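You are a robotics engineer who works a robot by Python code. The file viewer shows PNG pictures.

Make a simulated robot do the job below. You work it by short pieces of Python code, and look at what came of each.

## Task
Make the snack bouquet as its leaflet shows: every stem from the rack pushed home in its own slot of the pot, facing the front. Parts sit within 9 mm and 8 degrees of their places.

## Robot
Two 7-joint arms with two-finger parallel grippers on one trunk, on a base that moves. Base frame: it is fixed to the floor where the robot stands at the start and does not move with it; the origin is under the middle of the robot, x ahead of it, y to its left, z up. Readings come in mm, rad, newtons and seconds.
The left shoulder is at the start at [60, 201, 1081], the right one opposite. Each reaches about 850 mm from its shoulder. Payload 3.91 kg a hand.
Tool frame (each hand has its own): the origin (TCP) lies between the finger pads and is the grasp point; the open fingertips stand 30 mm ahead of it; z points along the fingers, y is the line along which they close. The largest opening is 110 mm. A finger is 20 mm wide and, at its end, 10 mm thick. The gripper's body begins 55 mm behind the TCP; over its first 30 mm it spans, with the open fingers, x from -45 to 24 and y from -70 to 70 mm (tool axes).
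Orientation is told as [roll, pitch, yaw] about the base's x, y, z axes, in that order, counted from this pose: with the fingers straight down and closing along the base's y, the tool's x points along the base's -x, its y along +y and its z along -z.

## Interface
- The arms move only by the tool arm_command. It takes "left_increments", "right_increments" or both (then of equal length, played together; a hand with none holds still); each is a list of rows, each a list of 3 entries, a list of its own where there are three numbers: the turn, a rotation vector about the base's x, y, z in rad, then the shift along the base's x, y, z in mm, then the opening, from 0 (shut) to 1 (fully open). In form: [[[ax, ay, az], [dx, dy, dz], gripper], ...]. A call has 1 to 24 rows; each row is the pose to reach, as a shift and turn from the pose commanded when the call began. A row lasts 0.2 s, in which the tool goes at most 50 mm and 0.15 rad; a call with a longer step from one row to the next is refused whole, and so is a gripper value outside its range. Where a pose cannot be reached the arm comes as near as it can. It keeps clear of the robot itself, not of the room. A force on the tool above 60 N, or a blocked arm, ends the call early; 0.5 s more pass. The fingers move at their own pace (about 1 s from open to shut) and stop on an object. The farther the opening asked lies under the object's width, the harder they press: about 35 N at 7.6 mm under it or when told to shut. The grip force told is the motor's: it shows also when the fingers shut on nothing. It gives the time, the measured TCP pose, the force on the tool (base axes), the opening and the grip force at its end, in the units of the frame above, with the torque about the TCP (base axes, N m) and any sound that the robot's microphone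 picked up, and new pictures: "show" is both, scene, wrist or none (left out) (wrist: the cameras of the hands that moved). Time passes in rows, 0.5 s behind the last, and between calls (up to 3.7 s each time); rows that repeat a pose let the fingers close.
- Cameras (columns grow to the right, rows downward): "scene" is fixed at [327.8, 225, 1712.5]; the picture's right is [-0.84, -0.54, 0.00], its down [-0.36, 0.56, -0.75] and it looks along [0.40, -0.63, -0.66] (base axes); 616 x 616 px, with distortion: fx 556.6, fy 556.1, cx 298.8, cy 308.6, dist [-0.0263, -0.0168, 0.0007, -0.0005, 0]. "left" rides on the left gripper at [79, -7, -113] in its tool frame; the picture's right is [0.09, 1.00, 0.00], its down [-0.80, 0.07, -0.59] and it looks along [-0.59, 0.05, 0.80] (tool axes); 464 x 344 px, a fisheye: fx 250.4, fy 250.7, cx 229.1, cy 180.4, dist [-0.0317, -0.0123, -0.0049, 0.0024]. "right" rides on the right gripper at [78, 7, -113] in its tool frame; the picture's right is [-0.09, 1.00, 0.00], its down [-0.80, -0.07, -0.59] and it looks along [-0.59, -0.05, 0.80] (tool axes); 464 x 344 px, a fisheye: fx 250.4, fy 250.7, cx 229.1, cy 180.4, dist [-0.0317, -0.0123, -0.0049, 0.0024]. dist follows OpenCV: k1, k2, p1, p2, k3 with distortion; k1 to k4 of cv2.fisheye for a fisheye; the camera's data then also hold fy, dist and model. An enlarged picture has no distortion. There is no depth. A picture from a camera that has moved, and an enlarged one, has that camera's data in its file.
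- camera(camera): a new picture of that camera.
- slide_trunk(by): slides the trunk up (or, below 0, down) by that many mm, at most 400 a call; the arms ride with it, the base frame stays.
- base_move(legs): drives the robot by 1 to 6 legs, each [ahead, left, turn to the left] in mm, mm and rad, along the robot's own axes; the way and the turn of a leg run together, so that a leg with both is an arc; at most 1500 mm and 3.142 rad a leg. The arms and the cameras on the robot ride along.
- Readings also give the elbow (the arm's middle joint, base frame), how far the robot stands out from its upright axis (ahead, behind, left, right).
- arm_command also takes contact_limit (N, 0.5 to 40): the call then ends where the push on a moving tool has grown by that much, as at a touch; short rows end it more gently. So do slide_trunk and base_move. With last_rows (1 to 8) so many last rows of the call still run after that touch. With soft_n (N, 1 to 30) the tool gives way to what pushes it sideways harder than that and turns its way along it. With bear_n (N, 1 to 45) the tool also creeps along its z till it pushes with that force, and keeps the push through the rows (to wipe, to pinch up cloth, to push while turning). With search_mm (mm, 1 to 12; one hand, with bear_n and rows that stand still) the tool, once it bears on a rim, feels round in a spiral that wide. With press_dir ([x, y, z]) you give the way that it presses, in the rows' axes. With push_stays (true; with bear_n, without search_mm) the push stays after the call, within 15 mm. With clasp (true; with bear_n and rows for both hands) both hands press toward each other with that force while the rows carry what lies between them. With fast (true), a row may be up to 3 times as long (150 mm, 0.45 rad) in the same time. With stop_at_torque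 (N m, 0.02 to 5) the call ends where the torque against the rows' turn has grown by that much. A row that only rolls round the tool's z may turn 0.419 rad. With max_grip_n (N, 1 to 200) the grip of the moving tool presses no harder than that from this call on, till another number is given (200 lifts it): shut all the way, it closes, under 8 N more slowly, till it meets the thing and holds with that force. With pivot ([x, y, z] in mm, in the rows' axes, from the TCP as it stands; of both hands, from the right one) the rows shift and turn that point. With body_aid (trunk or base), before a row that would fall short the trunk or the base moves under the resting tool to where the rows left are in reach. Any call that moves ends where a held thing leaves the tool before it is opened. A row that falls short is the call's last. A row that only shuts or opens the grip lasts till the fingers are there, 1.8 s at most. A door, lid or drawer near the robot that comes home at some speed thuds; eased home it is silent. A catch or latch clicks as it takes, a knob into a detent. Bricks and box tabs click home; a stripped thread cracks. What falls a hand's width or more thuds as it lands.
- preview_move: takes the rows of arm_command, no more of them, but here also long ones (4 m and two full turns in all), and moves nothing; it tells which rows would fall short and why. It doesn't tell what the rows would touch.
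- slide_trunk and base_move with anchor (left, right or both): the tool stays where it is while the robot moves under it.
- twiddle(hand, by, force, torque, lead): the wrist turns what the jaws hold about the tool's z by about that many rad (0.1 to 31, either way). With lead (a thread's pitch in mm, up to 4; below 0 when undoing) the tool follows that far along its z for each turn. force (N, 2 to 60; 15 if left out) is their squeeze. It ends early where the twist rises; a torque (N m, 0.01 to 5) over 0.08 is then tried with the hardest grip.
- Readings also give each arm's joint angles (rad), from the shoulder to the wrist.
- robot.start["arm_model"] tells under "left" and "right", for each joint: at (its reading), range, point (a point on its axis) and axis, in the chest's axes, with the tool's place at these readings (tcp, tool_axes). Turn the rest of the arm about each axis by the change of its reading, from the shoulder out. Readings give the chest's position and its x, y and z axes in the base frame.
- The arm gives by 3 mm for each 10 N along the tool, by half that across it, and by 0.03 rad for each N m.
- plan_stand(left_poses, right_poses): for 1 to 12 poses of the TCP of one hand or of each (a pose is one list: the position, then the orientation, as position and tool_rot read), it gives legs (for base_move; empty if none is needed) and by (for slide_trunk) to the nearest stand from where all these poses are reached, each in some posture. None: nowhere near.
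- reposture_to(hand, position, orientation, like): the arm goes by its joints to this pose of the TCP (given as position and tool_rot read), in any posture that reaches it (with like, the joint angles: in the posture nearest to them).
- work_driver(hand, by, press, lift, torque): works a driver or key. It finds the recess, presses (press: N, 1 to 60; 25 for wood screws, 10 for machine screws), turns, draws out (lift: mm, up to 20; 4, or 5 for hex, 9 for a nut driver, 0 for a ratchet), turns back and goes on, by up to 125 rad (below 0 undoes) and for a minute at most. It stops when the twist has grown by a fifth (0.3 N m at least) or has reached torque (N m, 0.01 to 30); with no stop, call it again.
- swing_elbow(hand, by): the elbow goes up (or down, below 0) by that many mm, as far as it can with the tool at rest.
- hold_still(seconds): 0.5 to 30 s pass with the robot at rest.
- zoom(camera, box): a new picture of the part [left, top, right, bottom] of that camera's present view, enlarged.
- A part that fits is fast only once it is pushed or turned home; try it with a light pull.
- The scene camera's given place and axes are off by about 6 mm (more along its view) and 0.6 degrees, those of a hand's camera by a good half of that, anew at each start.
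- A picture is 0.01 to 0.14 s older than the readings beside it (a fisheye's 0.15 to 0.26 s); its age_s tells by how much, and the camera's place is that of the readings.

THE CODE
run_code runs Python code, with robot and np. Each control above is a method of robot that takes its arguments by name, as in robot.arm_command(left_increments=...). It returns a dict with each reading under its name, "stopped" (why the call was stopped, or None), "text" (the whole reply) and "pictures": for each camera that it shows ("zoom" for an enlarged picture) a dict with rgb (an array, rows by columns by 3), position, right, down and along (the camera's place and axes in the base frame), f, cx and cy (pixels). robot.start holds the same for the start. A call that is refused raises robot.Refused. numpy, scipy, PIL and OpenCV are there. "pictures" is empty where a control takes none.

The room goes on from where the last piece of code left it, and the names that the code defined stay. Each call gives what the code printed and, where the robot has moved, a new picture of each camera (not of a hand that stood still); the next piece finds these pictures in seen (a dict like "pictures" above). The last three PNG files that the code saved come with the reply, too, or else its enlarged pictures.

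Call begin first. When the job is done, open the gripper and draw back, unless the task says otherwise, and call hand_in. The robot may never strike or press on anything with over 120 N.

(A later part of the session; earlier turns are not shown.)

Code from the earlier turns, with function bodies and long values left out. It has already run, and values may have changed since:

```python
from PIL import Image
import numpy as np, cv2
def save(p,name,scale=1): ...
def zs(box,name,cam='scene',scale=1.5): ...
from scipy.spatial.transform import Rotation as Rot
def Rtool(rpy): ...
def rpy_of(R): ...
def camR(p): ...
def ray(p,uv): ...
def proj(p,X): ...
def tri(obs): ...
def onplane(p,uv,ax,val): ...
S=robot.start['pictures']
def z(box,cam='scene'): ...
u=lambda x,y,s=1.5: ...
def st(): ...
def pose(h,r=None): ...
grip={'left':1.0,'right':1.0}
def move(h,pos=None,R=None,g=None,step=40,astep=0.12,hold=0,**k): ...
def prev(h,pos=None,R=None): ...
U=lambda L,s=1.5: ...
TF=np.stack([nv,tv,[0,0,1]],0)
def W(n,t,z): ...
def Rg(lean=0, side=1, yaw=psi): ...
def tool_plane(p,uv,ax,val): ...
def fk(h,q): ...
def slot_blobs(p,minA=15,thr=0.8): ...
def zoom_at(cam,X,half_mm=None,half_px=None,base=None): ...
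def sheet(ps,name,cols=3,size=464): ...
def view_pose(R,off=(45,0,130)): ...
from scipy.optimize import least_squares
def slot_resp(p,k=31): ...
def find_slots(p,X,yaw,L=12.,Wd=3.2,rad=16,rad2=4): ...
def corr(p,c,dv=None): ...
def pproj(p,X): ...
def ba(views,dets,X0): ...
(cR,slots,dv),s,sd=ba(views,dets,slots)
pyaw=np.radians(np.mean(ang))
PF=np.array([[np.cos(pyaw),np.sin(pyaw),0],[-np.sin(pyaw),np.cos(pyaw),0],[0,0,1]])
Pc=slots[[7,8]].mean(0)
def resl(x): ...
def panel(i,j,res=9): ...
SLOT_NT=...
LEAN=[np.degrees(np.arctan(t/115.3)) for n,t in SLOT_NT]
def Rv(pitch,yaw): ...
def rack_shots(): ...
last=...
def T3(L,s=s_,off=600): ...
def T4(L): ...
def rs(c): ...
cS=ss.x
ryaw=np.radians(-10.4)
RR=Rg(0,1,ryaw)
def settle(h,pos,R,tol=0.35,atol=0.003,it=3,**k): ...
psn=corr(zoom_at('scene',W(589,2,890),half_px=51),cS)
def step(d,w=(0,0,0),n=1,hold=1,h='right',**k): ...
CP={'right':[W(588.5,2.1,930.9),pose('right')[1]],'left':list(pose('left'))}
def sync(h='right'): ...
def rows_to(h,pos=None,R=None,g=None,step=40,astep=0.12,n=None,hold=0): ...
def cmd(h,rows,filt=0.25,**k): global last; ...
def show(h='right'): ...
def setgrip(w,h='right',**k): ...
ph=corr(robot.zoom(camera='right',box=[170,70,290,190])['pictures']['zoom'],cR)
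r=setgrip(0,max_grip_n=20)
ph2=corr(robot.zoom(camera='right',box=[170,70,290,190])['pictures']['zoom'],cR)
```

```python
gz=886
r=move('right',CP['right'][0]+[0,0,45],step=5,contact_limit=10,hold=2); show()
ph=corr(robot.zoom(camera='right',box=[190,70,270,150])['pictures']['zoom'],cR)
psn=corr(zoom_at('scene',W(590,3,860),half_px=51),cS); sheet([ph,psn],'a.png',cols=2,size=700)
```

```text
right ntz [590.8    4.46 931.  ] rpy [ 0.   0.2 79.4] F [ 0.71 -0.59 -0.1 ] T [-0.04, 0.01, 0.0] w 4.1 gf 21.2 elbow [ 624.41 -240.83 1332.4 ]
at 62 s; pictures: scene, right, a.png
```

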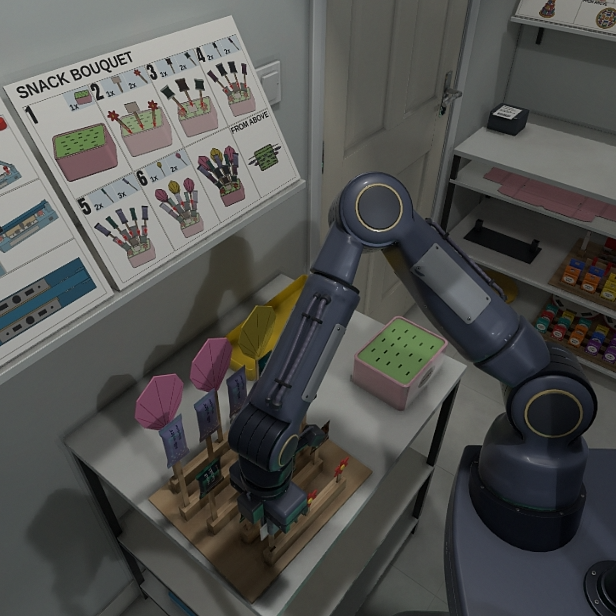

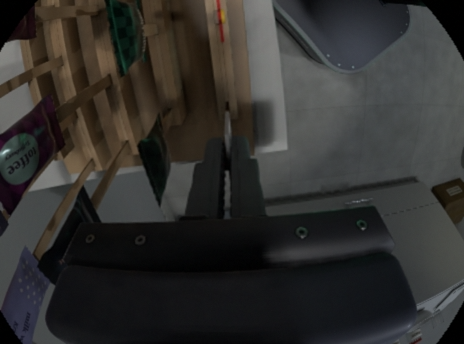

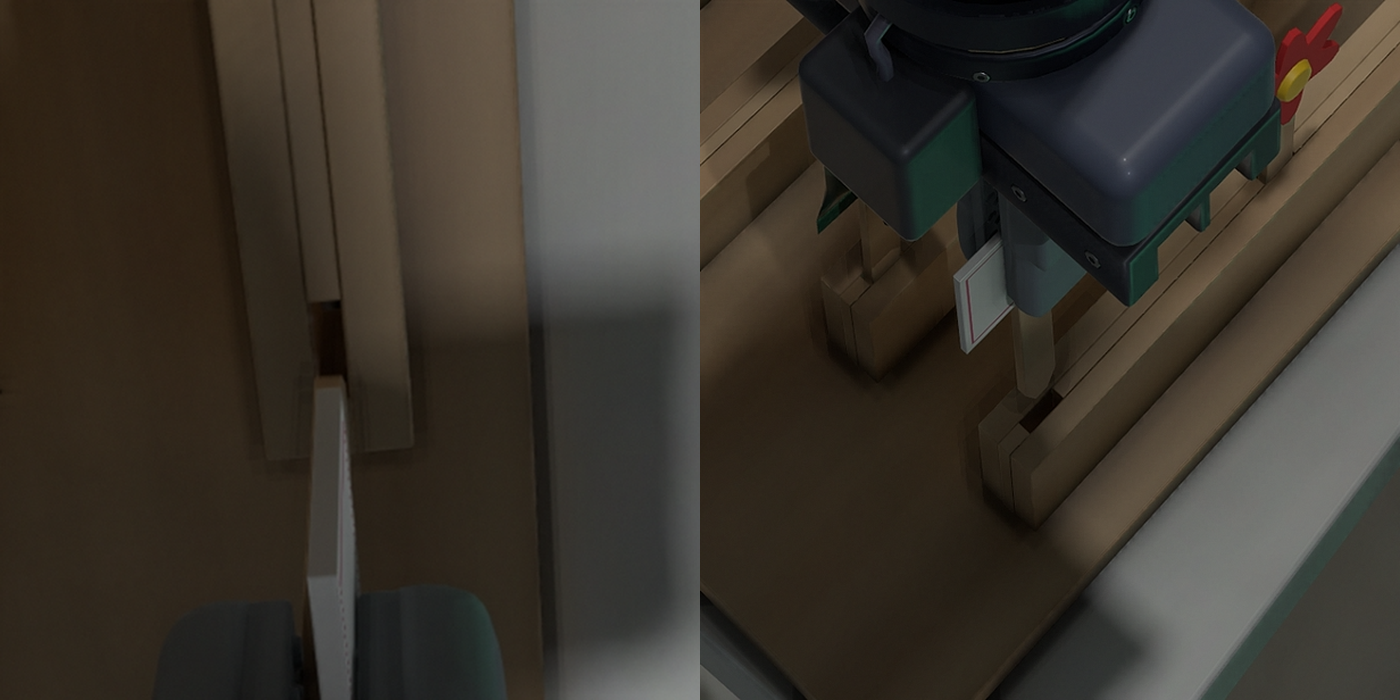

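```python
def slotX(i): return Pc+PF.T@np.array([*SLOT_NT[i],0.])
def slot_axis(i): a=np.radians(LEAN[i]); return PF.T@np.array([0,np.sin(a),np.cos(a)])
tip=np.array([0,-1.3,92.4])
move('right',W(590,3,1000),RR)
R=Rg(0,1,pyaw); tgt=slotX(1)+slot_axis(1)*15-R@tip
move('right',[tgt[0],tgt[1],1000],R); move('right',tgt,R,step=20,hold=3); show()
T=CP['right'][0]+R@tip
ph=corr(zoom_at('right',T,half_px=39),cR); psn=corr(zoom_at('scene',T,half_px=51),cS)
def crop(p,X,h,out=700):
    c=pproj(p,[X])[0]; s=out/(2*h); M=np.array([[s,0,out/2-s*c[0]],[0,s,out/2-s*c[1]]])
    q=dict(p); q['rgb']=cv2.warpAffine(np.asarray(p['rgb']).astype(np.uint8),M,(out,out),flags=cv2.INTER_CUBIC)
    q['f']=p['f']*s; q['cx']=p['cx']*s+M[0,2]; q['cy']=p['cy']*s+M[1,2]; return q
def bright(p,k=None):
    im=np.asarray(p['rgb']).astype(float); k=k or 225/np.percentile(im,99); return np.clip(255*(np.clip(im*k/255,0,1))**0.8,0,255).astype(np.uint8)
ca=crop(ph,T,200); cb=crop(psn,T,110); sheet([bright(ca),bright(cb)],'a.png',cols=2,size=700)
```

```text
OFF by [-3.95  3.98 -0.4 ] 
right ntz [ 624.97 -483.62  966.3 ] rpy [ 0.3 -0.2 81.2] F [0.44 0.38 0.8 ] T [0.01, 0.01, -0.05] w 4.1 gf 21.4 elbow [ 462.66 -418.82 1430.  ]
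at 68 s; pictures: scene, right, a.png
```

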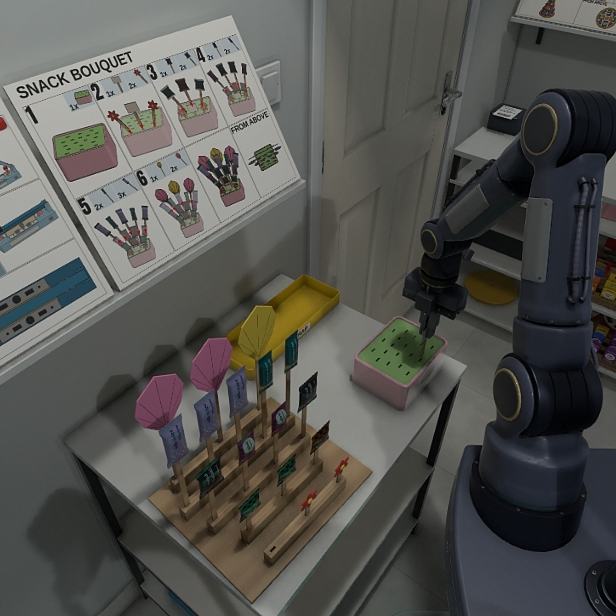

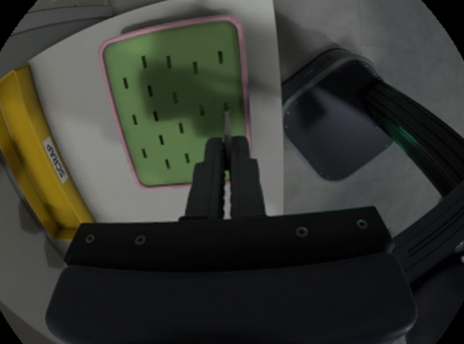

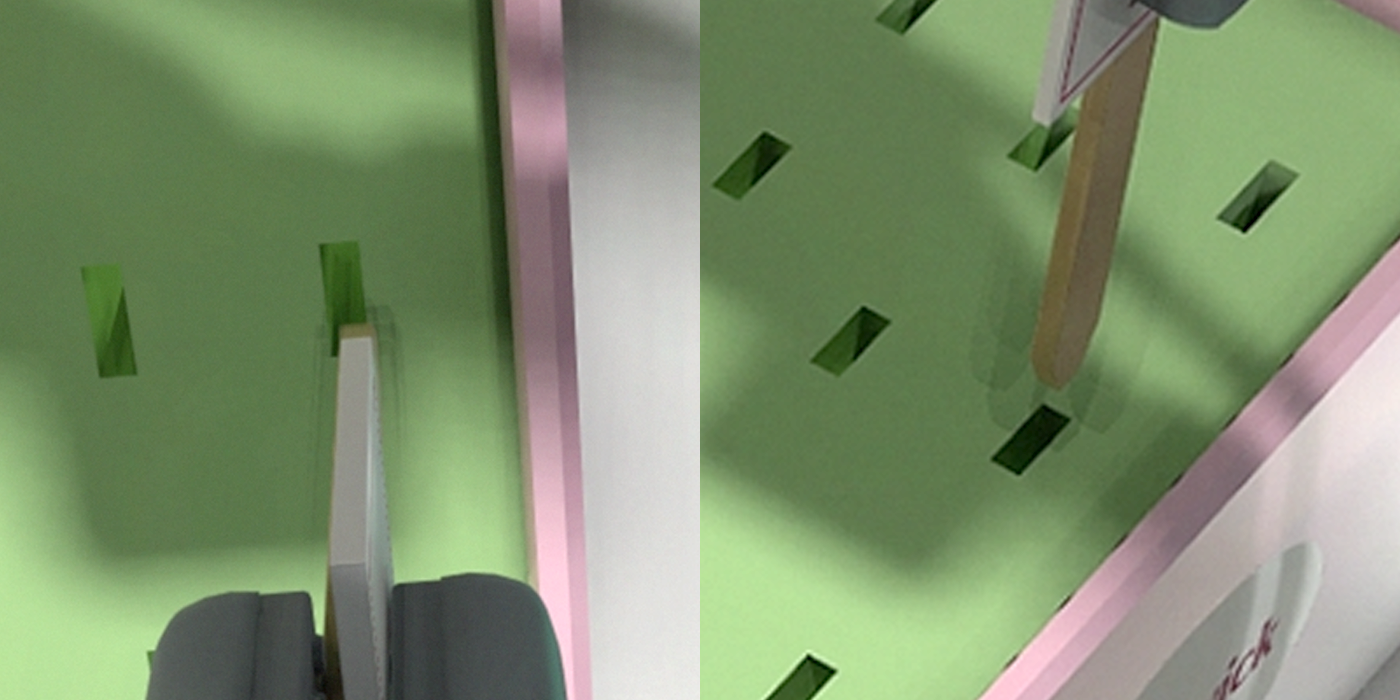

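```python
def allslots(): return np.array([slotX(i) for i in range(18)])
used=[]
def pnp(p,sig=(0.6,0.002),rad=10,verbose=True):
    X=allslots(); dv=np.zeros(6)
    for it in range(2):
        d=find_slots(corr(p,np.zeros(6),dv),X,pyaw,L=11.5,Wd=3.6,rad=rad if it==0 else 4,rad2=3 if it==0 else 2)
        ids=[i for i in d if i not in used]; uv=np.array([d[i] for i in ids])
        f=lambda v: np.r_[(pproj(corr(p,np.zeros(6),v),X[ids])-uv).ravel()/0.3,v[:3]/sig[0],v[3:]/sig[1]]
        s=least_squares(f,dv,loss='cauchy',x_scale=[1,1,1,.003,.003,.003]); dv=s.x
    e=np.linalg.norm(s.fun[:-6].reshape(-1,2),axis=1)*0.3
    if verbose: print('pnp inl',int((e<0.8).sum()),'/',len(ids),'med',round(float(np.median(e)),2),'dv',dv[:3],np.degrees(dv[3:]))
    return dv
Z6=np.zeros(6)
def look(T,scene=True):
    b=corr(robot.camera(camera='right')['pictures']['right'],cR)
    pw=corr(zoom_at('right',Pc,half_mm=78,base=b),cR); dv=pnp(pw)
    ph=corr(zoom_at('right',T,half_px=39,base=b),cR,dv)
    psn=None
    if scene:
        bs=corr(S['scene'],cS); psn=corr(zoom_at('scene',0.5*(T+Pc),half_px=51,base=bs),cS)
    return ph,psn,dv
def P2(X): return (np.array(X)-Pc)@PF.T
ph,psn,dv=look(T); ca=crop(ph,T,200); cb=crop(psn,T,110)
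def stick_pts(tipX,R,L=40,w=9.6,th=2.7,tw=4.,tl=6.):
    o=[(-w/2,-L),(-w/2,-tl),(-tw/2,0),(tw/2,0),(w/2,-tl),(w/2,-L)]
    return [np.array([tipX+R@np.array([x,s*th/2,zz]) for x,zz in o]) for s in(-1,1)]
def draw(p,tipX=None,R=None,slots_=(),pts=()):
    im=bright(p).copy()
    def pl(X,c,closed=False): cv2.polylines(im,[np.round(pproj(p,X)*16).astype(np.int32)],closed,c,1,cv2.LINE_AA,4)
    if tipX is not None:
        a,b=stick_pts(tipX,R); pl(a,(0,255,255)); pl(b,(255,255,0))
        for k in(1,2,3,4): pl([a[k],b[k]],(255,0,0))
    for i in slots_:
        L=5.4/np.cos(np.radians(LEAN[i])); pl([slotX(i)+PF.T@np.array([a*1.8,b*L,0]) for a,b in((1,1),(1,-1),(-1,-1),(-1,1))],(255,255,255),True)
    for X in pts:
        c=pproj(p,[X])[0]; cv2.drawMarker(im,(int(round(c[0])),int(round(c[1]))),(255,0,255),cv2.MARKER_CROSS,10,1)
    return im
print(P2(T))
sheet([draw(ca,T,R,range(18)),draw(cb,T,R,range(18))],'a.png',cols=2,size=700)
```

```text
pnp inl 15 / 16 med 0.15 dv [-0.88 -0.15  0.04] [-0.02 -0.01 -0.02]
[-46.36   0.01  14.72]
at 68 s; pictures: a.png
```

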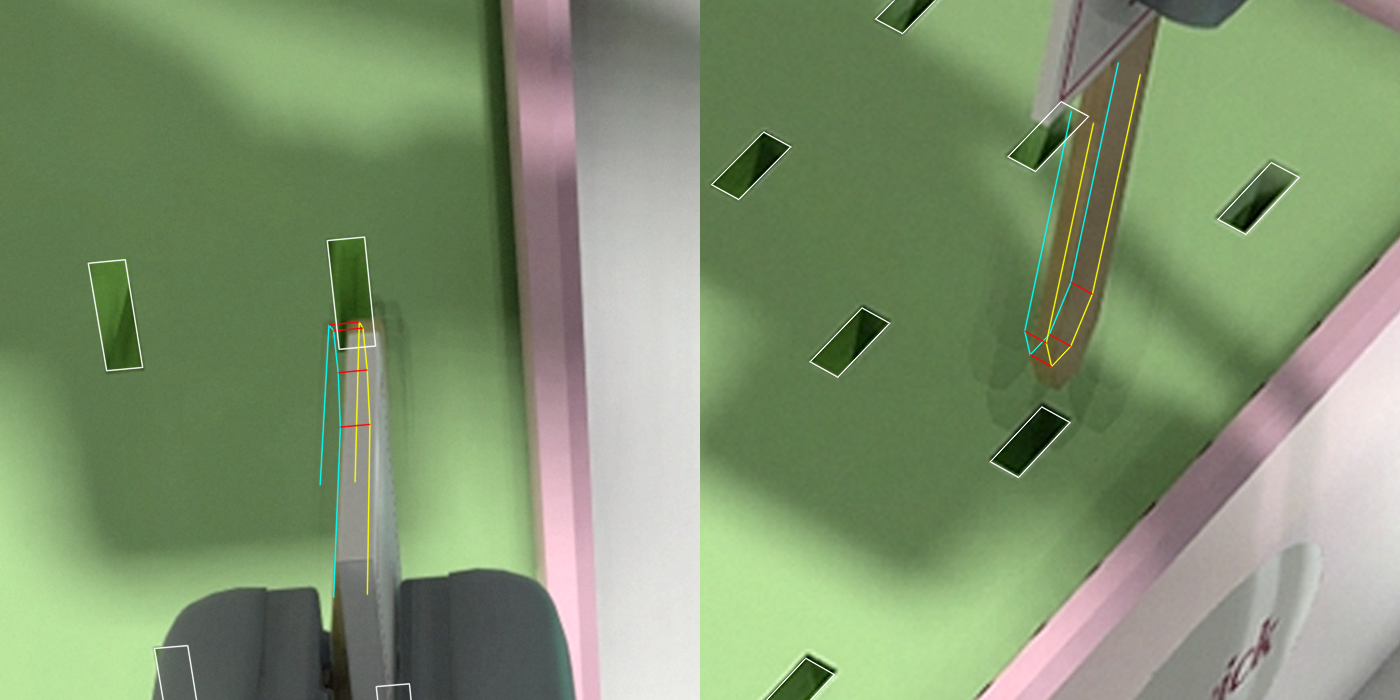

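```python
def brown_score(p):
    im=cv2.GaussianBlur(np.asarray(p['rgb']).astype(np.float32),(0,0),1.0)
    return (im[...,0]-im[...,1])/(im[...,0]+im[...,1]+1)
def contour_pts(p,T,R,Lmax,thr=0.0):
    sc=brown_score(p); m=(sc>thr).astype(np.uint8)
    cs,_=cv2.findContours(m,cv2.RETR_LIST,cv2.CHAIN_APPROX_NONE); return np.concatenate([c[:,0] for c in cs]).astype(float)
def sil_dist(p,uv,T,R,**k):
    P=pproj(p,np.concatenate(stick_pts(T,R,**k))).astype(np.float32); h=cv2.convexHull(P)
    return np.array([cv2.pointPolygonTest(h,(float(a),float(b)),True) for a,b in uv])
cb=crop(psn,T,110); uvb=contour_pts(cb,T,R,20,thr=-0.02); uvb=uvb[(uvb[:,0]>320)&(uvb[:,0]<450)&(uvb[:,1]>180)&(uvb[:,1]<400)]
uva=np.array([(348,322),(356,321),(364,320),(372,319)],float)
def f(x):
    Tt=T+PF.T@x[:3]; k=dict(w=x[3],th=x[4],tw=x[5],tl=x[6])
    a,b=stick_pts(Tt,R,**k); qa=pproj(ca,a); qb=pproj(ca,b)
    return np.r_[sil_dist(cb,uvb[::3],Tt,R,**k)/3,sil_dist(ca,uva,Tt,R,**k),(qa[3,0]-346.5)*2,(qb[3,0]-379)*2,(x[3]-9.6)*2,(x[4]-2.7)*2,(x[5]-4)*0.5,(x[6]-6)*0.5]
sf=least_squares(f,[-1.4,0,-2,9.6,2.7,4,6],diff_step=1e-3,x_scale=1); print(sf.x,np.sqrt(np.mean(sf.fun**2)))
Tt=T+PF.T@sf.x[:3]; print(P2(Tt),'tool',R.T@(Tt-CP['right'][0]))
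sheet([draw(ca,Tt,R,range(18)),draw(cb,Tt,R,range(18))],'a.png',cols=2,size=700)
```

```text
[-1.24  0.44 -2.36  8.45  2.95  2.71  5.38] 0.3971707472961561
[-47.6    0.45  12.37] tool [-0.44 -0.06 94.76]
at 68 s; pictures: a.png
```

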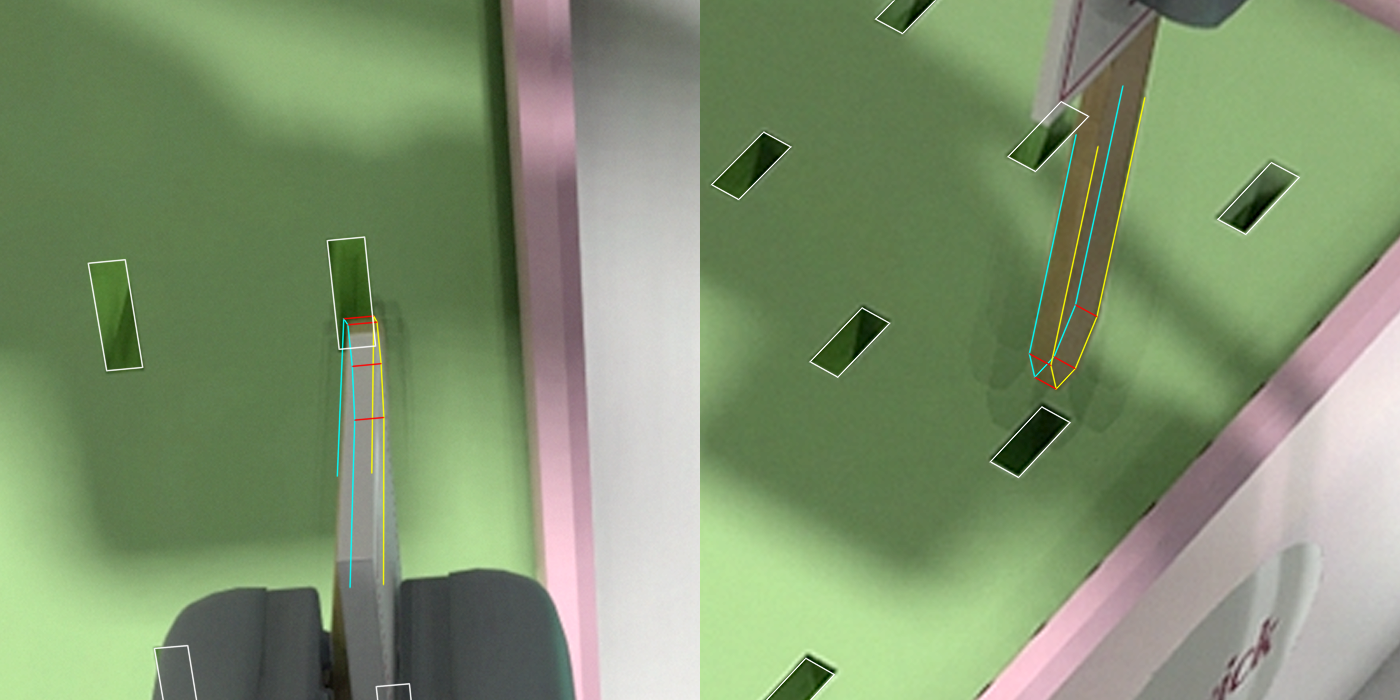

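```python
def stick_pts(tipX,R,L=40,w=9.2,th=2.8,tw=3.,tl=5.5):
    o=[(-w/2,-L),(-w/2,-tl),(-tw/2,0),(tw/2,0),(w/2,-tl),(w/2,-L)]
    return [np.array([tipX+R@np.array([x,s*th/2,zz]) for x,zz in o]) for s in(-1,1)]
tipc=camR(ph).T@(Tt-ph['position'])
def cam_pnp(verbose=False):
    b=corr(robot.camera(camera='right')['pictures']['right'],cR)
    pw=corr(zoom_at('right',Pc,half_mm=78,base=b),cR); dv=pnp(pw,verbose=verbose); return corr(b,Z6,dv),dv
def tip_now(verbose=False):
    b,dv=cam_pnp(verbose); return b['position']+camR(b)@tipc
def align(i,h,tol=0.2,it=4):
    tg=slotX(i)+slot_axis(i)*h
    for k in range(it):
        e=tg-tip_now(); ep=PF@e
        if abs(ep[0])<tol and np.linalg.norm(ep[1:])<0.7: break
        cmd('right',rows_to('right',CP['right'][0]+e,step=5,hold=3),filt=0)
    else: ep=PF@(tg-tip_now())
    print('align',k,'left over',ep); return ep
align(1,3.0); show()
def view_tip(name='a.png',R=None,scene=True):
    T=tip_now(); ph,psn,dv=look(T); R=CP['right'][1] if R is None else R
    sheet([draw(crop(ph,T,200),T,R,range(18)),draw(crop(psn,T,110),T,R,range(18))],name,cols=2,size=700)
view_tip()
```

```text
align 2 left over [-0.18 -0.22  0.66]
right ntz [ 625.26 -482.96  957.7 ] rpy [ 0.3 -0.1 81.3] F [-0.79  0.47  0.  ] T [-0.02, 0.01, -0.01] w 4.1 gf 21.3 elbow [ 471.94 -427.14 1425.8 ]
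pnp inl 15 / 15 med 0.1 dv [-1.11  0.69 -0.08] [ 0.02 -0.    0.  ]
at 70 s; pictures: scene, right, a.png
```

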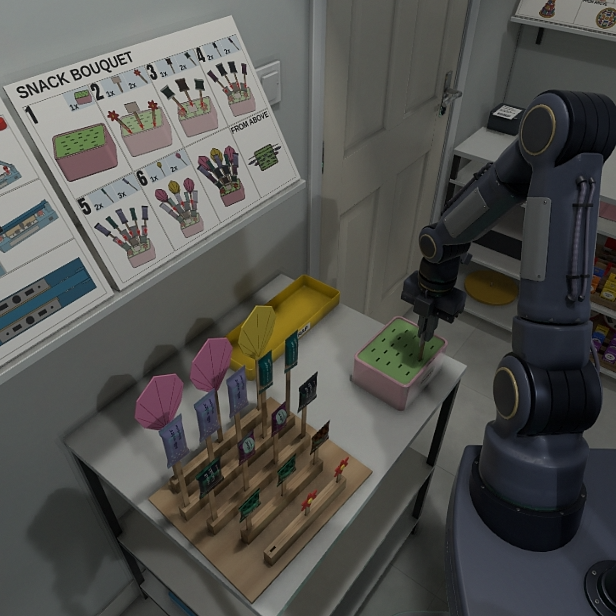

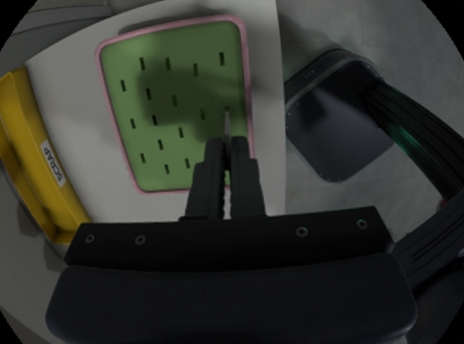

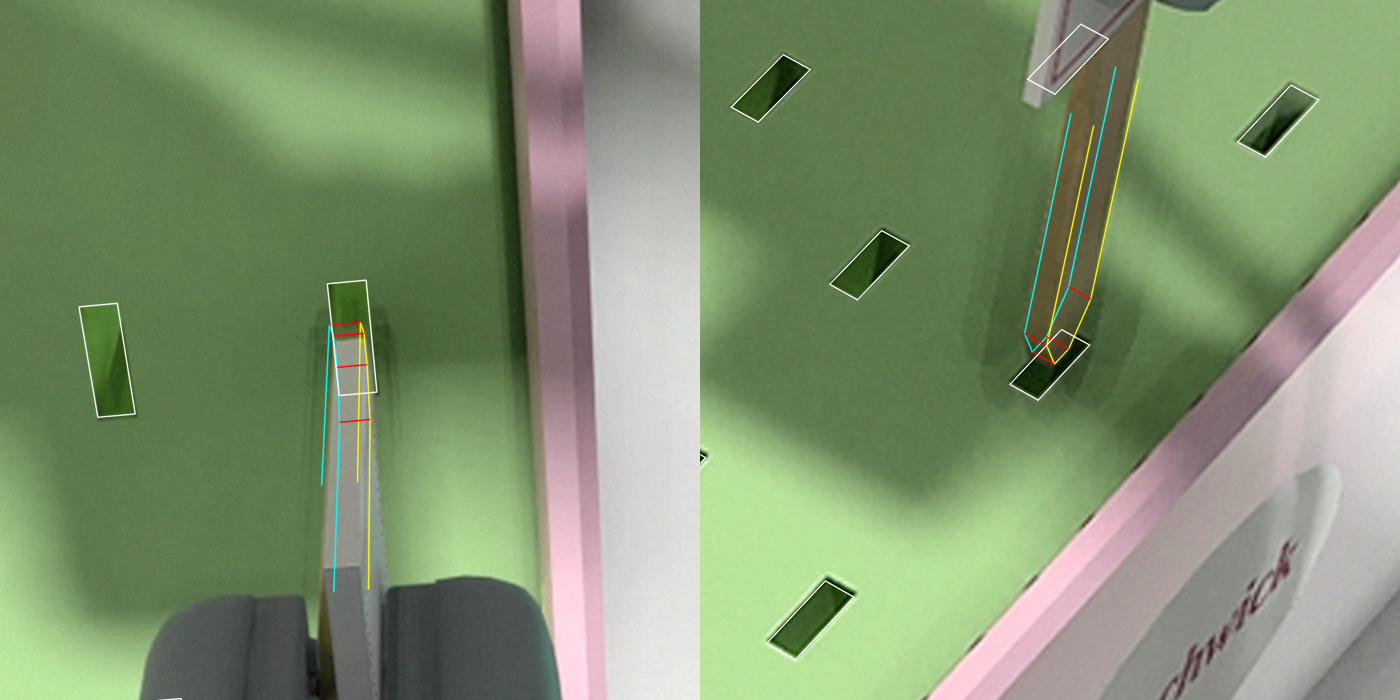

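```python
def sounds(r): return [l for l in r['text'].split('\n') if any(w in l.lower() for w in('sound','heard','click','thud','crack'))]
def push(i,d,lim,stepmm=1.0,hold=2,**k):
    r=cmd('right',rows_to('right',CP['right'][0]-slot_axis(i)*d,step=max(stepmm,abs(d)/(23-hold)),hold=hold),filt=0,contact_limit=lim,**k)
    F=np.array(r.get('right_mean force',r['right_force'])); Tn=tip_now()
    print('push',d,'depth',round(float(-(Tn-slotX(i))@slot_axis(i)),1),'tip',P2(Tn),'F',PF@F,'Fax',round(float(F@slot_axis(i)),1),'T',PF@r['right_ft_torque'],'w',r['right_width'],sounds(r))
    return r
push(1,10,4); view_tip()
```

```text
push 10 depth 8.2 tip [-45.44   0.17  -8.18] F [-0.62 -0.09  0.55] Fax 0.6 T [-0.03  0.09  0.  ] w 4.1 []
pnp inl 15 / 15 med 0.07 dv [-1.31  0.71  0.32] [ 0.04  0.01 -0.04]
at 73 s; pictures: scene, right, a.png
```

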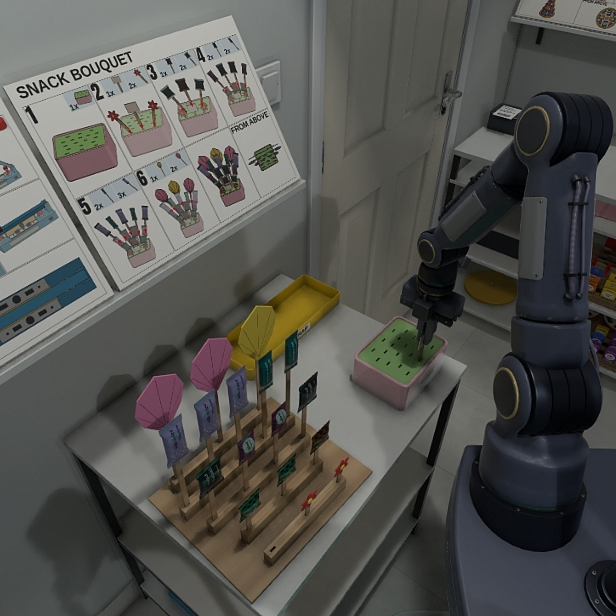

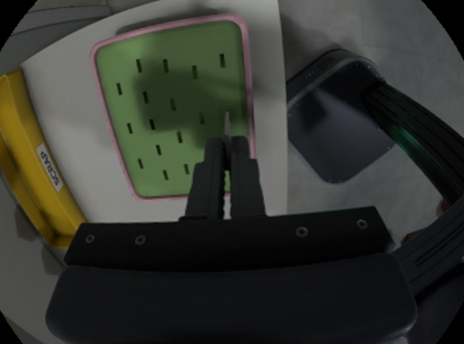

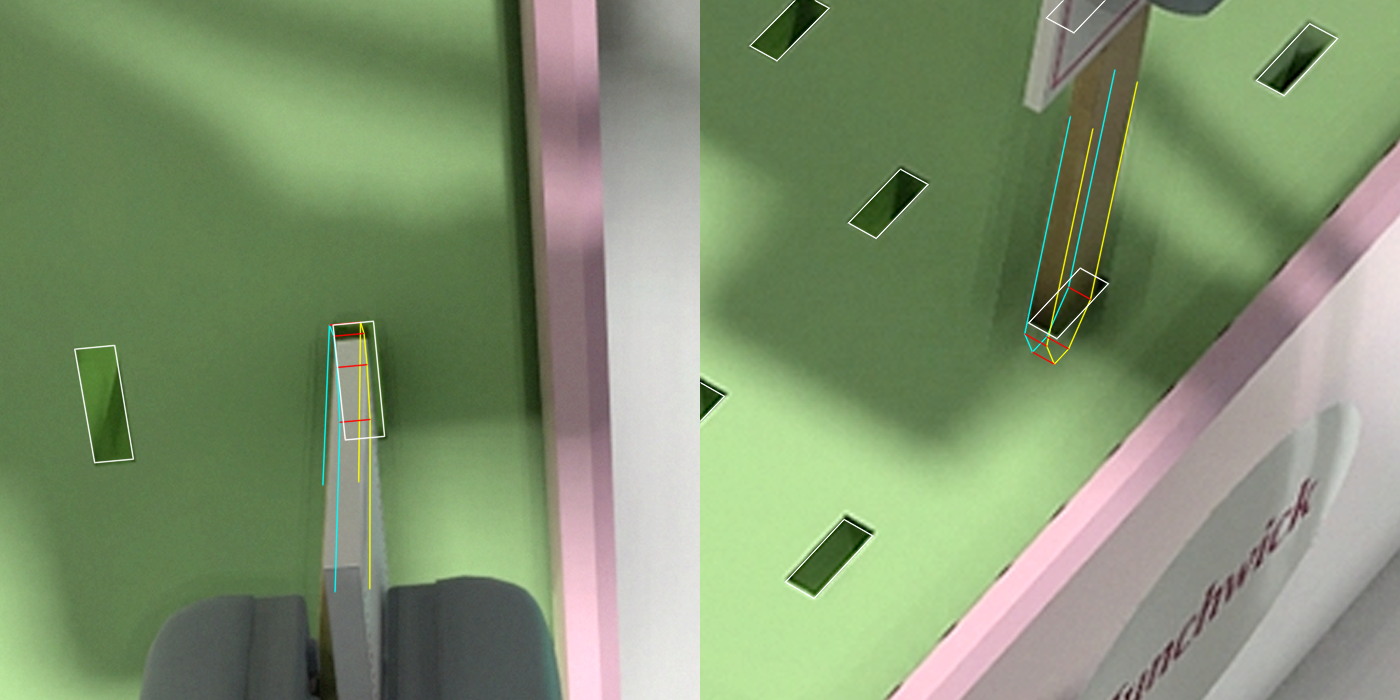

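```python
def push(i,d,lim,stepmm=1.5,hold=2,lat=True,**k):
    ax=slot_axis(i); e=np.zeros(3)
    if lat:
        e=slotX(i)-tip_now(); e=e-ax*(e@ax); e=e*min(1,1.5/max(np.linalg.norm(e),1e-6))
    r=cmd('right',rows_to('right',CP['right'][0]-ax*d+e,step=max(stepmm,(abs(d)+1)/(23-hold)),hold=hold),filt=0,contact_limit=lim,**k)
    F=np.array(r.get('right_mean force',r['right_force'])); Tn=tip_now(); dep=float(-(Tn-slotX(i))@ax)
    print('push',round(d,1),'depth',round(dep,1),'off',PF@(Tn-slotX(i)+dep*ax),'F',PF@F,'Fax',round(float(F@ax),1),'T',PF@r['right_ft_torque'],'w',r['right_width'],sounds(r))
    return r,dep,float(F@ax)
for d in (12,10,6,4,3):
    r,dep,Fa=push(1,d,8)
    if r['stopped']: break
print(r['text'][-600:])
view_tip()
```

```text
push 12 depth 19.2 off [ 0.07 -0.38  0.  ] F [-0.54 -0.26 -0.34] Fax -0.3 T [ 0.02 -0.03  0.04] w 4.1 []
push 10 depth 29.0 off [0.19 0.15 0.  ] F [-0.31  0.18  0.38] Fax 0.4 T [-0.    0.02 -0.02] w 4.1 []
push 6 depth 35.6 off [ 0.   -0.05  0.  ] F [ 0.73 -0.14  0.  ] Fax 0.0 T [-0.03 -0.09  0.01] w 4.1 []
push 4 depth 38.8 off [0.02 0.11 0.  ] F [ 0.21 -0.5   0.06] Fax 0.1 T [ 0.03 -0.04  0.  ] w 4.1 []
push 3 depth 42.8 off [0.71 0.15 0.  ] F [-0.65 -1.24  0.92] Fax 0.9 T [-0.1   0.08  0.03] w 4.1 []
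.003, 0.002, 1.417]
right_force: [-0.8, -2.1, -0.2]
right_mean force: [-0.83, -1.13, 0.92]
right_ft_torque: [-0.09, 0.09, 0.03]
right_width: 4.1
right_finger_force: 21.5
right_joint angles: [1.388, 0.311, 0.141, 2.1, -0.37, 0.422, -1.852]
right_elbow: [415.9, -530.0, 1400.6]
right joints allow a turn about the tool's z of: [6.283, -1.745]
trunk travel left (down, up): [-579.0, 11.0]
robot x, y, heading: [148.7, -211.7, 0.51]
stands out: [366.0, 287.0, 401.0, 595.0]
chest position: [148.1, -213.7, 1134.2]
chest axes: [[0.8721, 0.4893, -0.0004], [-0.4893, 0.8721, 0.0005], [0.0006, -0.0002, 1.0]]
pnp inl 15 / 15 med 0.07 dv [-0.45 -0.23 -0.29] [-0.03 -0.   -0.11]
at 81 s; pictures: scene, right, a.png
```

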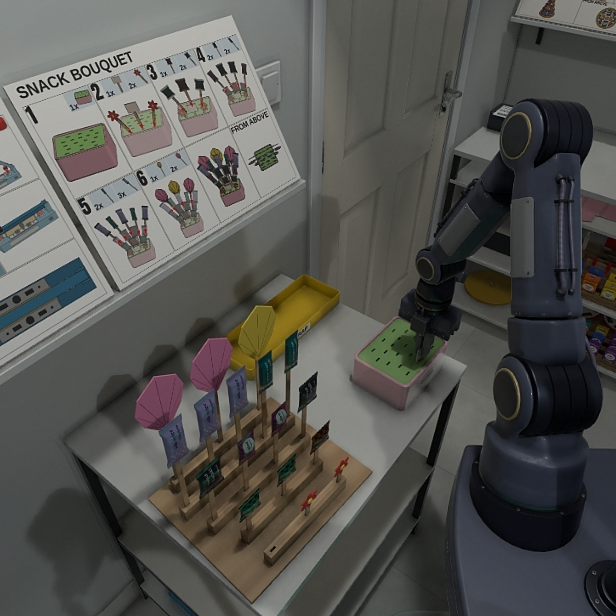

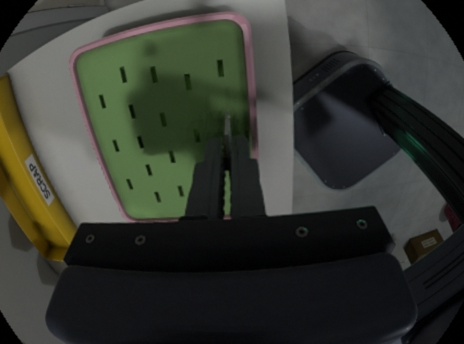

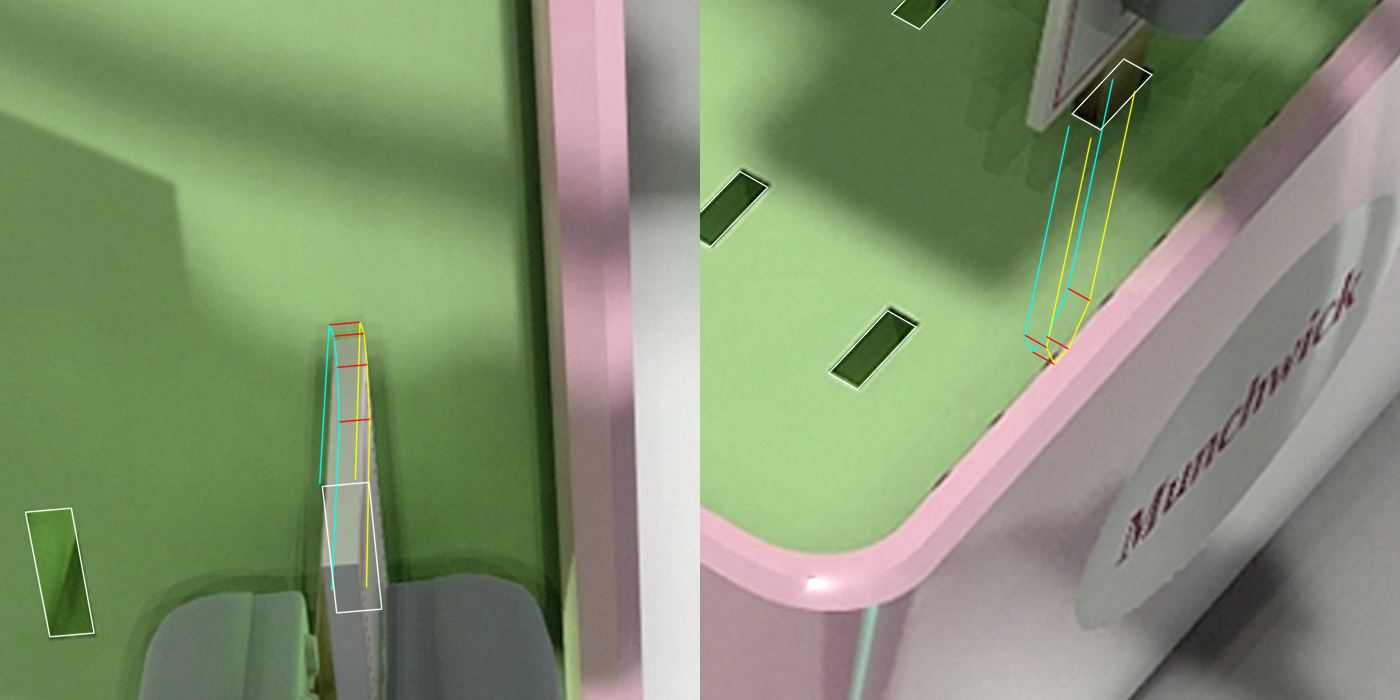

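```python
for k in range(6):
    r,dep,Fa=push(1,1.2,10,stepmm=0.6)
    if r['stopped'] or Fa>9: break
show()
```

```text
push 1.2 depth 42.8 off [0.73 0.16 0.  ] F [ 0.65 -1.5   1.17] Fax 1.2 T [-0.05 -0.08 -0.01] w 4.1 []
push 1.2 depth 42.8 off [0.53 0.16 0.  ] F [ 0.95 -0.84  4.48] Fax 4.5 T [-0.04 -0.1   0.  ] w 4.1 []
OFF by [ 2.36 -1.14  5.34] 
push 1.2 depth 42.6 off [0.06 0.02 0.  ] F [1.96 0.41 7.73] Fax 7.7 T [ 0.03 -0.22  0.  ] w 4.1 []
OFF by [ 2.24 -1.03  6.54] 
push 1.2 depth 42.9 off [-0.13  0.14  0.  ] F [ 1.66  0.28 10.11] Fax 10.1 T [-0.01 -0.17 -0.01] w 4.1 []
right ntz [ 624.68 -483.67  913.5 ] rpy [-0.3 -0.1 81.3] F [ 2.44 -0.59  9.7 ] T [-0.04, -0.17, -0.01] w 4.1 gf 21.6 elbow [ 496.55 -450.93 1402.9 ]
at 86 s; pictures: scene, 252_zoom.png, 254_zoom.png, 257_zoom.png
```

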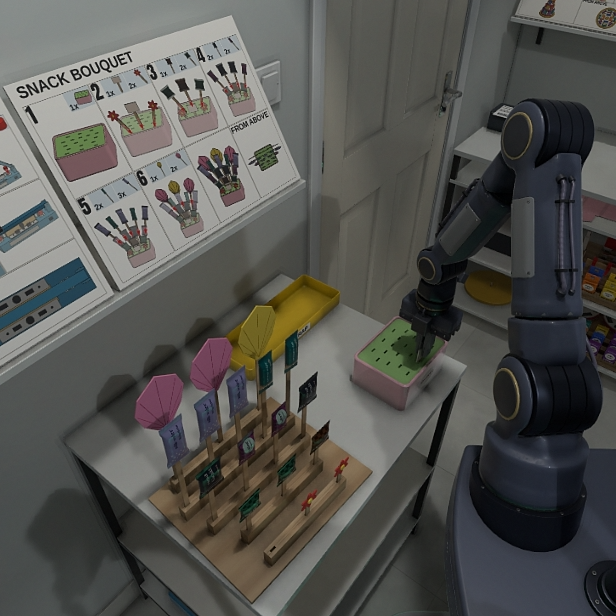

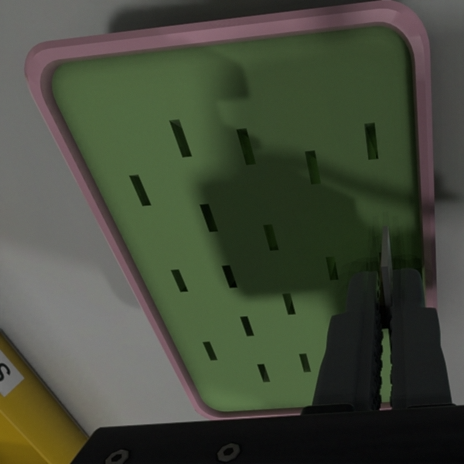

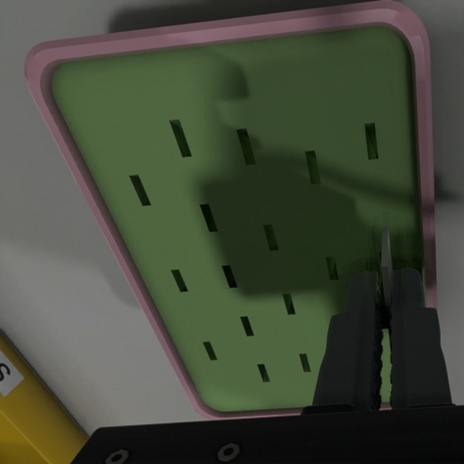

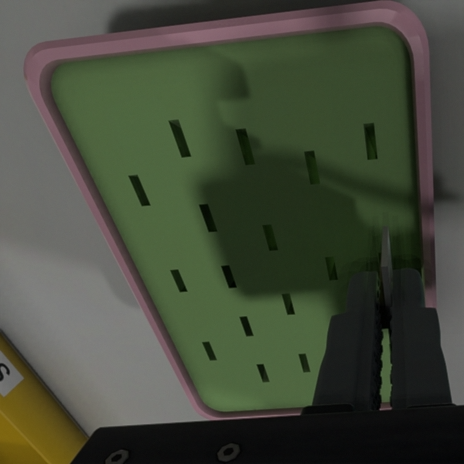

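```python
def quiet():  # a small picture instead of the last enlarged ones
    Image.new('RGB',(8,8)).save('q.png')
for d in (-3,-2,-1,-1,-1,-1,-1):
    r,dep,Fa=push(1,d,10,stepmm=0.6,lat=False)
    if Fa<-2.5 or dep<41: break
view_tip()
```

```text
push -3 depth 42.7 off [-0.36  0.03  0.  ] F [ 1.4  -0.67  4.31] Fax 4.3 T [-0.07 -0.16  0.  ] w 4.1 []
push -2 depth 42.8 off [-0.2   0.28  0.  ] F [ 3.05  0.31 -0.7 ] Fax -0.7 T [-0.03 -0.17  0.  ] w 4.1 []
push -1 depth 41.7 off [-0.18  0.17  0.  ] F [ 3.75 -0.08 -1.59] Fax -1.6 T [-0.05 -0.24  0.03] w 4.1 []
push -1 depth 41.2 off [-0.32  0.06  0.  ] F [ 3.47  0.4  -0.72] Fax -0.7 T [ 0.02 -0.21  0.01] w 4.1 []
push -1 depth 41.0 off [-0.37  0.01  0.  ] F [ 3.2   0.62 -0.76] Fax -0.8 T [ 0.05 -0.17 -0.02] w 4.1 []
pnp inl 15 / 15 med 0.1 dv [-1.17 -1.27  0.54] [ 0.    0.01 -0.07]
at 92 s; pictures: scene, a.png
```

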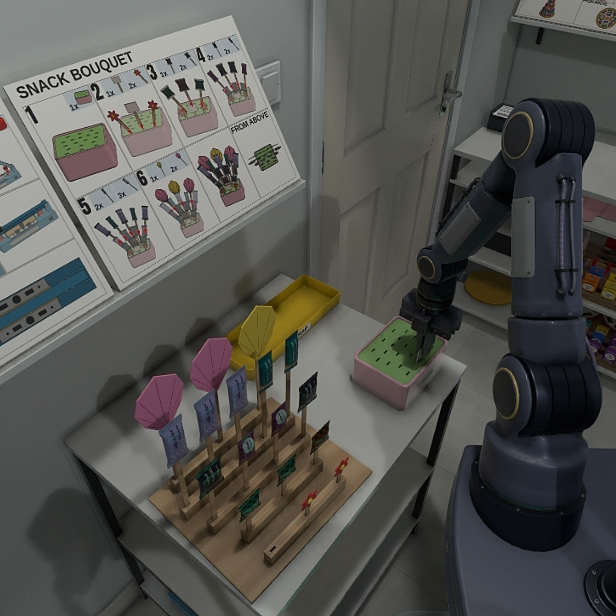

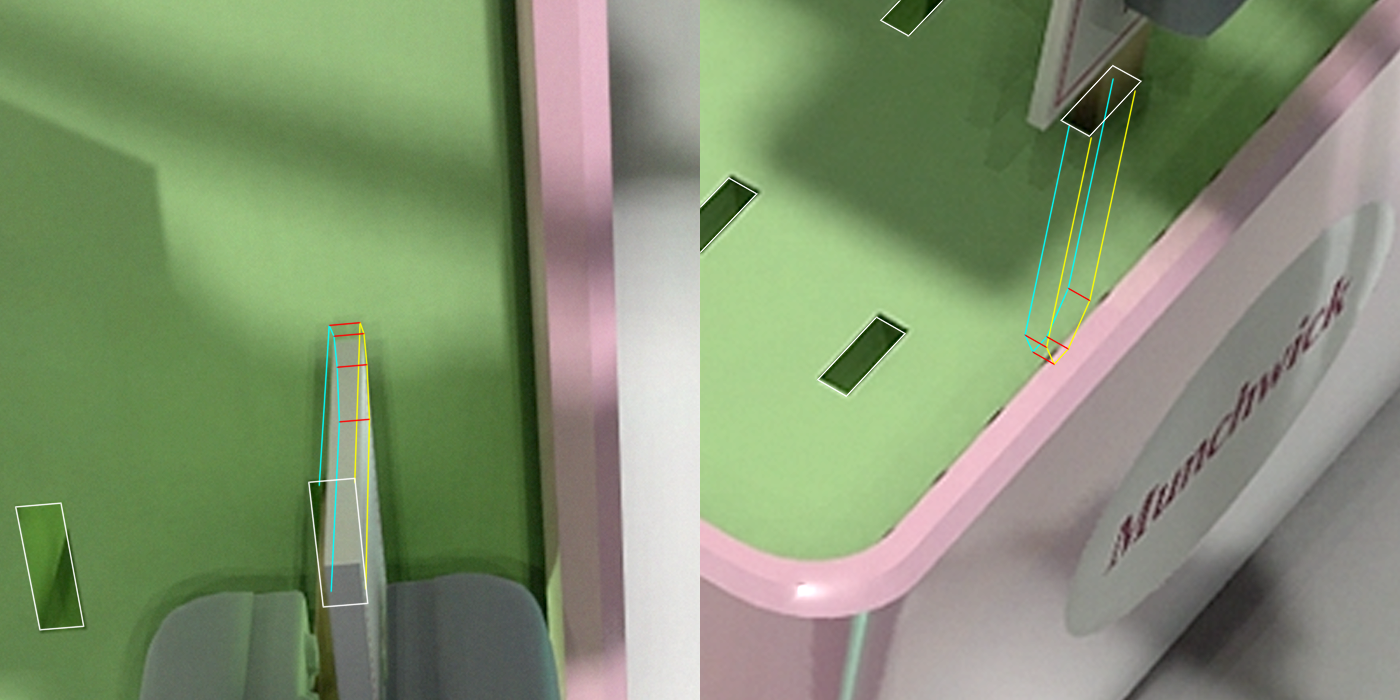

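```python
cmd('right',rows_to('right',CP['right'][0]+PF.T@np.array([1.3,0,0]),hold=2),filt=0)
for d in (2,2,2,2,1.5,1.5,1.5):
    r,dep,Fa=push(1,d,15,stepmm=0.7,lat=False)
    if r['stopped'] or Fa>21: break
for d in (-4,-3,-1.5,-1,-1,-1,-1):
    r,dep,Fa=push(1,d,30,stepmm=0.8,lat=False)
    if Fa<-2.5 or dep<41.5: break
view_tip()
```

```text
push 2 depth 42.5 off [-0.19 -0.29  0.  ] F [ 0.66  0.06 -0.05] Fax -0.1 T [0.02 0.   0.  ] w 4.1 []
push 2 depth 42.6 off [-0.36 -0.41  0.  ] F [1.1  0.09 0.65] Fax 0.7 T [ 0.06 -0.12  0.  ] w 4.1 []
push 2 depth 42.7 off [-0.26 -0.55  0.  ] F [ 1.57 -0.15  7.2 ] Fax 7.2 T [-0.02 -0.12 -0.01] w 4.1 []
OFF by [ 1.66 -1.13  4.94] 
push 2 depth 42.7 off [-0.25 -0.61  0.  ] F [ 0.88 -0.13 12.35] Fax 12.3 T [-0.01 -0.08 -0.05] w 4.1 []
OFF by [ 1.66 -1.03  6.34] 
push 1.5 depth 42.8 off [-0.22 -0.6   0.  ] F [ 0.96 -0.52 15.31] Fax 15.3 T [-0.02 -0.09  0.02] w 4.1 []
OFF by [ 1.66 -1.03  7.84] 
push 1.5 depth 43.0 off [-0.06 -0.53  0.  ] F [ 1.53  0.06 20.31] Fax 20.3 T [-0.03 -0.03  0.02] w 4.1 []
OFF by [ 1.86 -0.83  9.34] 
push 1.5 depth 42.8 off [-0.1  -0.68  0.  ] F [-0.2  -0.34 23.37] Fax 23.4 T [-0.05 -0.06 -0.01] w 4.1 []
OFF by [0.56 0.17 5.14] 
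push -4 depth 43.0 off [-0.1  -0.52  0.  ] F [ 1.34 -1.5  14.01] Fax 14.0 T [-0.13 -0.06 -0.01] w 4.1 []
push -3 depth 42.6 off [-0.27 -0.55  0.  ] F [ 1.01 -0.74  6.25] Fax 6.2 T [-0.05 -0.05  0.01] w 4.1 []
push -1.5 depth 42.5 off [-0.41 -0.49  0.  ] F [ 1.75 -0.72  0.84] Fax 0.8 T [-0.06 -0.14  0.01] w 4.1 []
push -1 depth 42.2 off [-0.42 -0.3   0.  ] F [ 2.27 -0.24 -0.45] Fax -0.5 T [-0.03 -0.13  0.01] w 4.1 []
push -1 depth 41.1 off [-0.24 -0.85  0.  ] F [ 0.95  0.08 -0.27] Fax -0.3 T [ 0.02 -0.04 -0.01] w 4.1 []
pnp inl 15 / 15 med 0.06 dv [-1.69 -0.61 -0.01] [-0.05  0.01 -0.06]
at 108 s; pictures: scene, a.png
```

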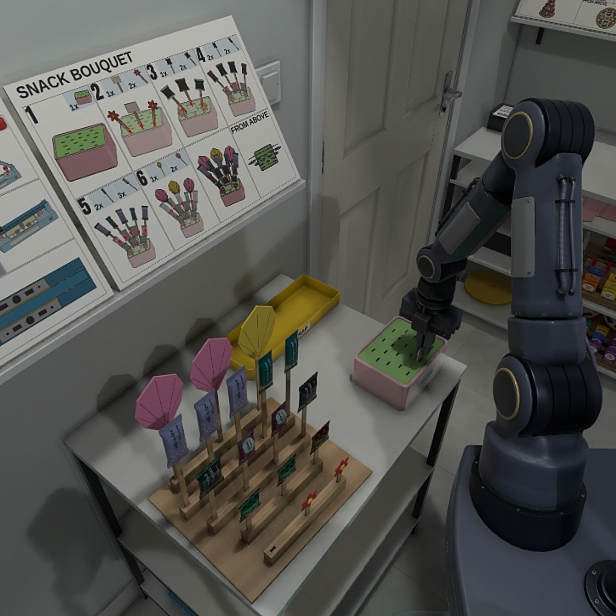

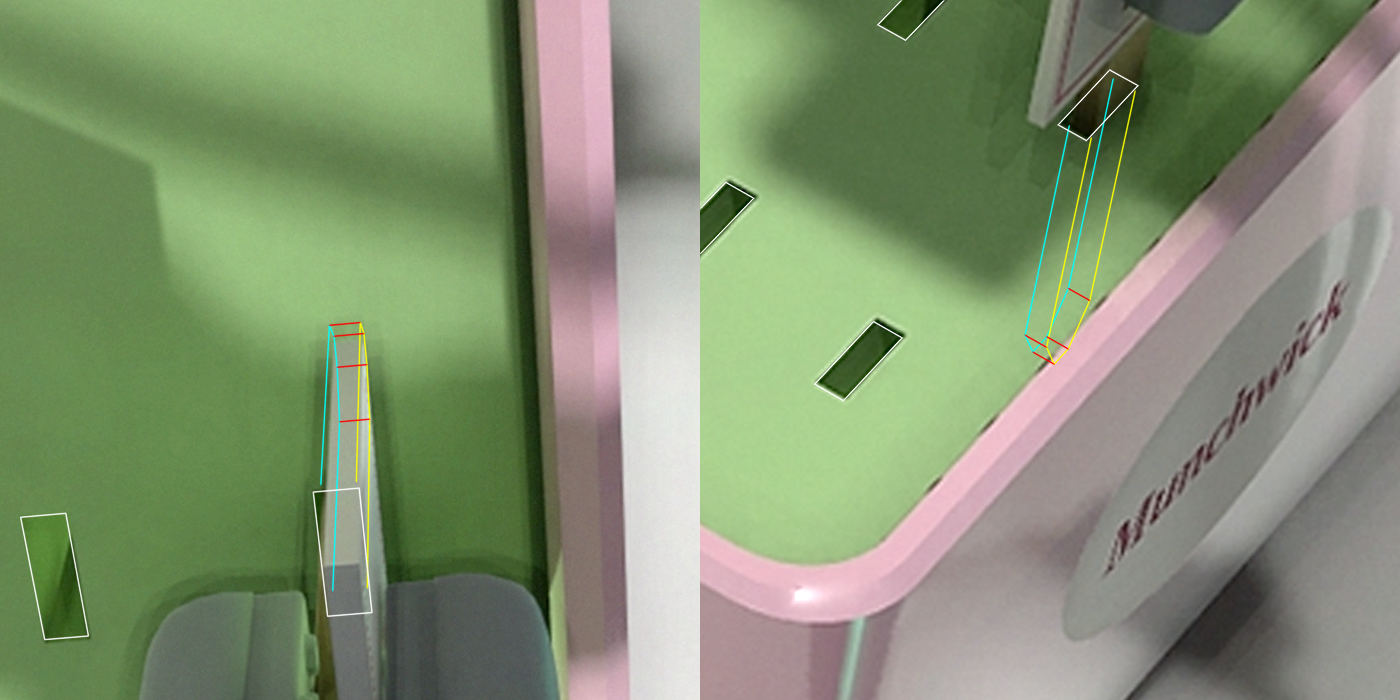

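```python
for d in (2,1.5,1.5,1):
    r,dep,Fa=push(1,d,15,stepmm=0.7,lat=False)
    if r['stopped'] or Fa>3.5: break
sync(); 
cmd('right',rows_to('right',CP['right'][0]+[0,0,0.0]),filt=0); show()
```

```text
push 2 depth 42.5 off [-0.35 -0.87  0.  ] F [ 1.75 -0.15 -0.04] Fax -0.0 T [-0.   -0.13  0.  ] w 4.1 []
push 1.5 depth 42.8 off [-0.33 -0.55  0.  ] F [ 1.64 -0.42  3.99] Fax 4.0 T [-0.03 -0.08 -0.03] w 4.1 []
right ntz [ 625.86 -484.58  911.1 ] rpy [-0.1  0.  81.4] F [1.87 0.33 4.4 ] T [-0.02, -0.11, 0.04] w 4.1 gf 21.2 elbow [ 500.4  -451.47 1401.7 ]
at 110 s; pictures: scene, 327_zoom.png, 330_zoom.png
```

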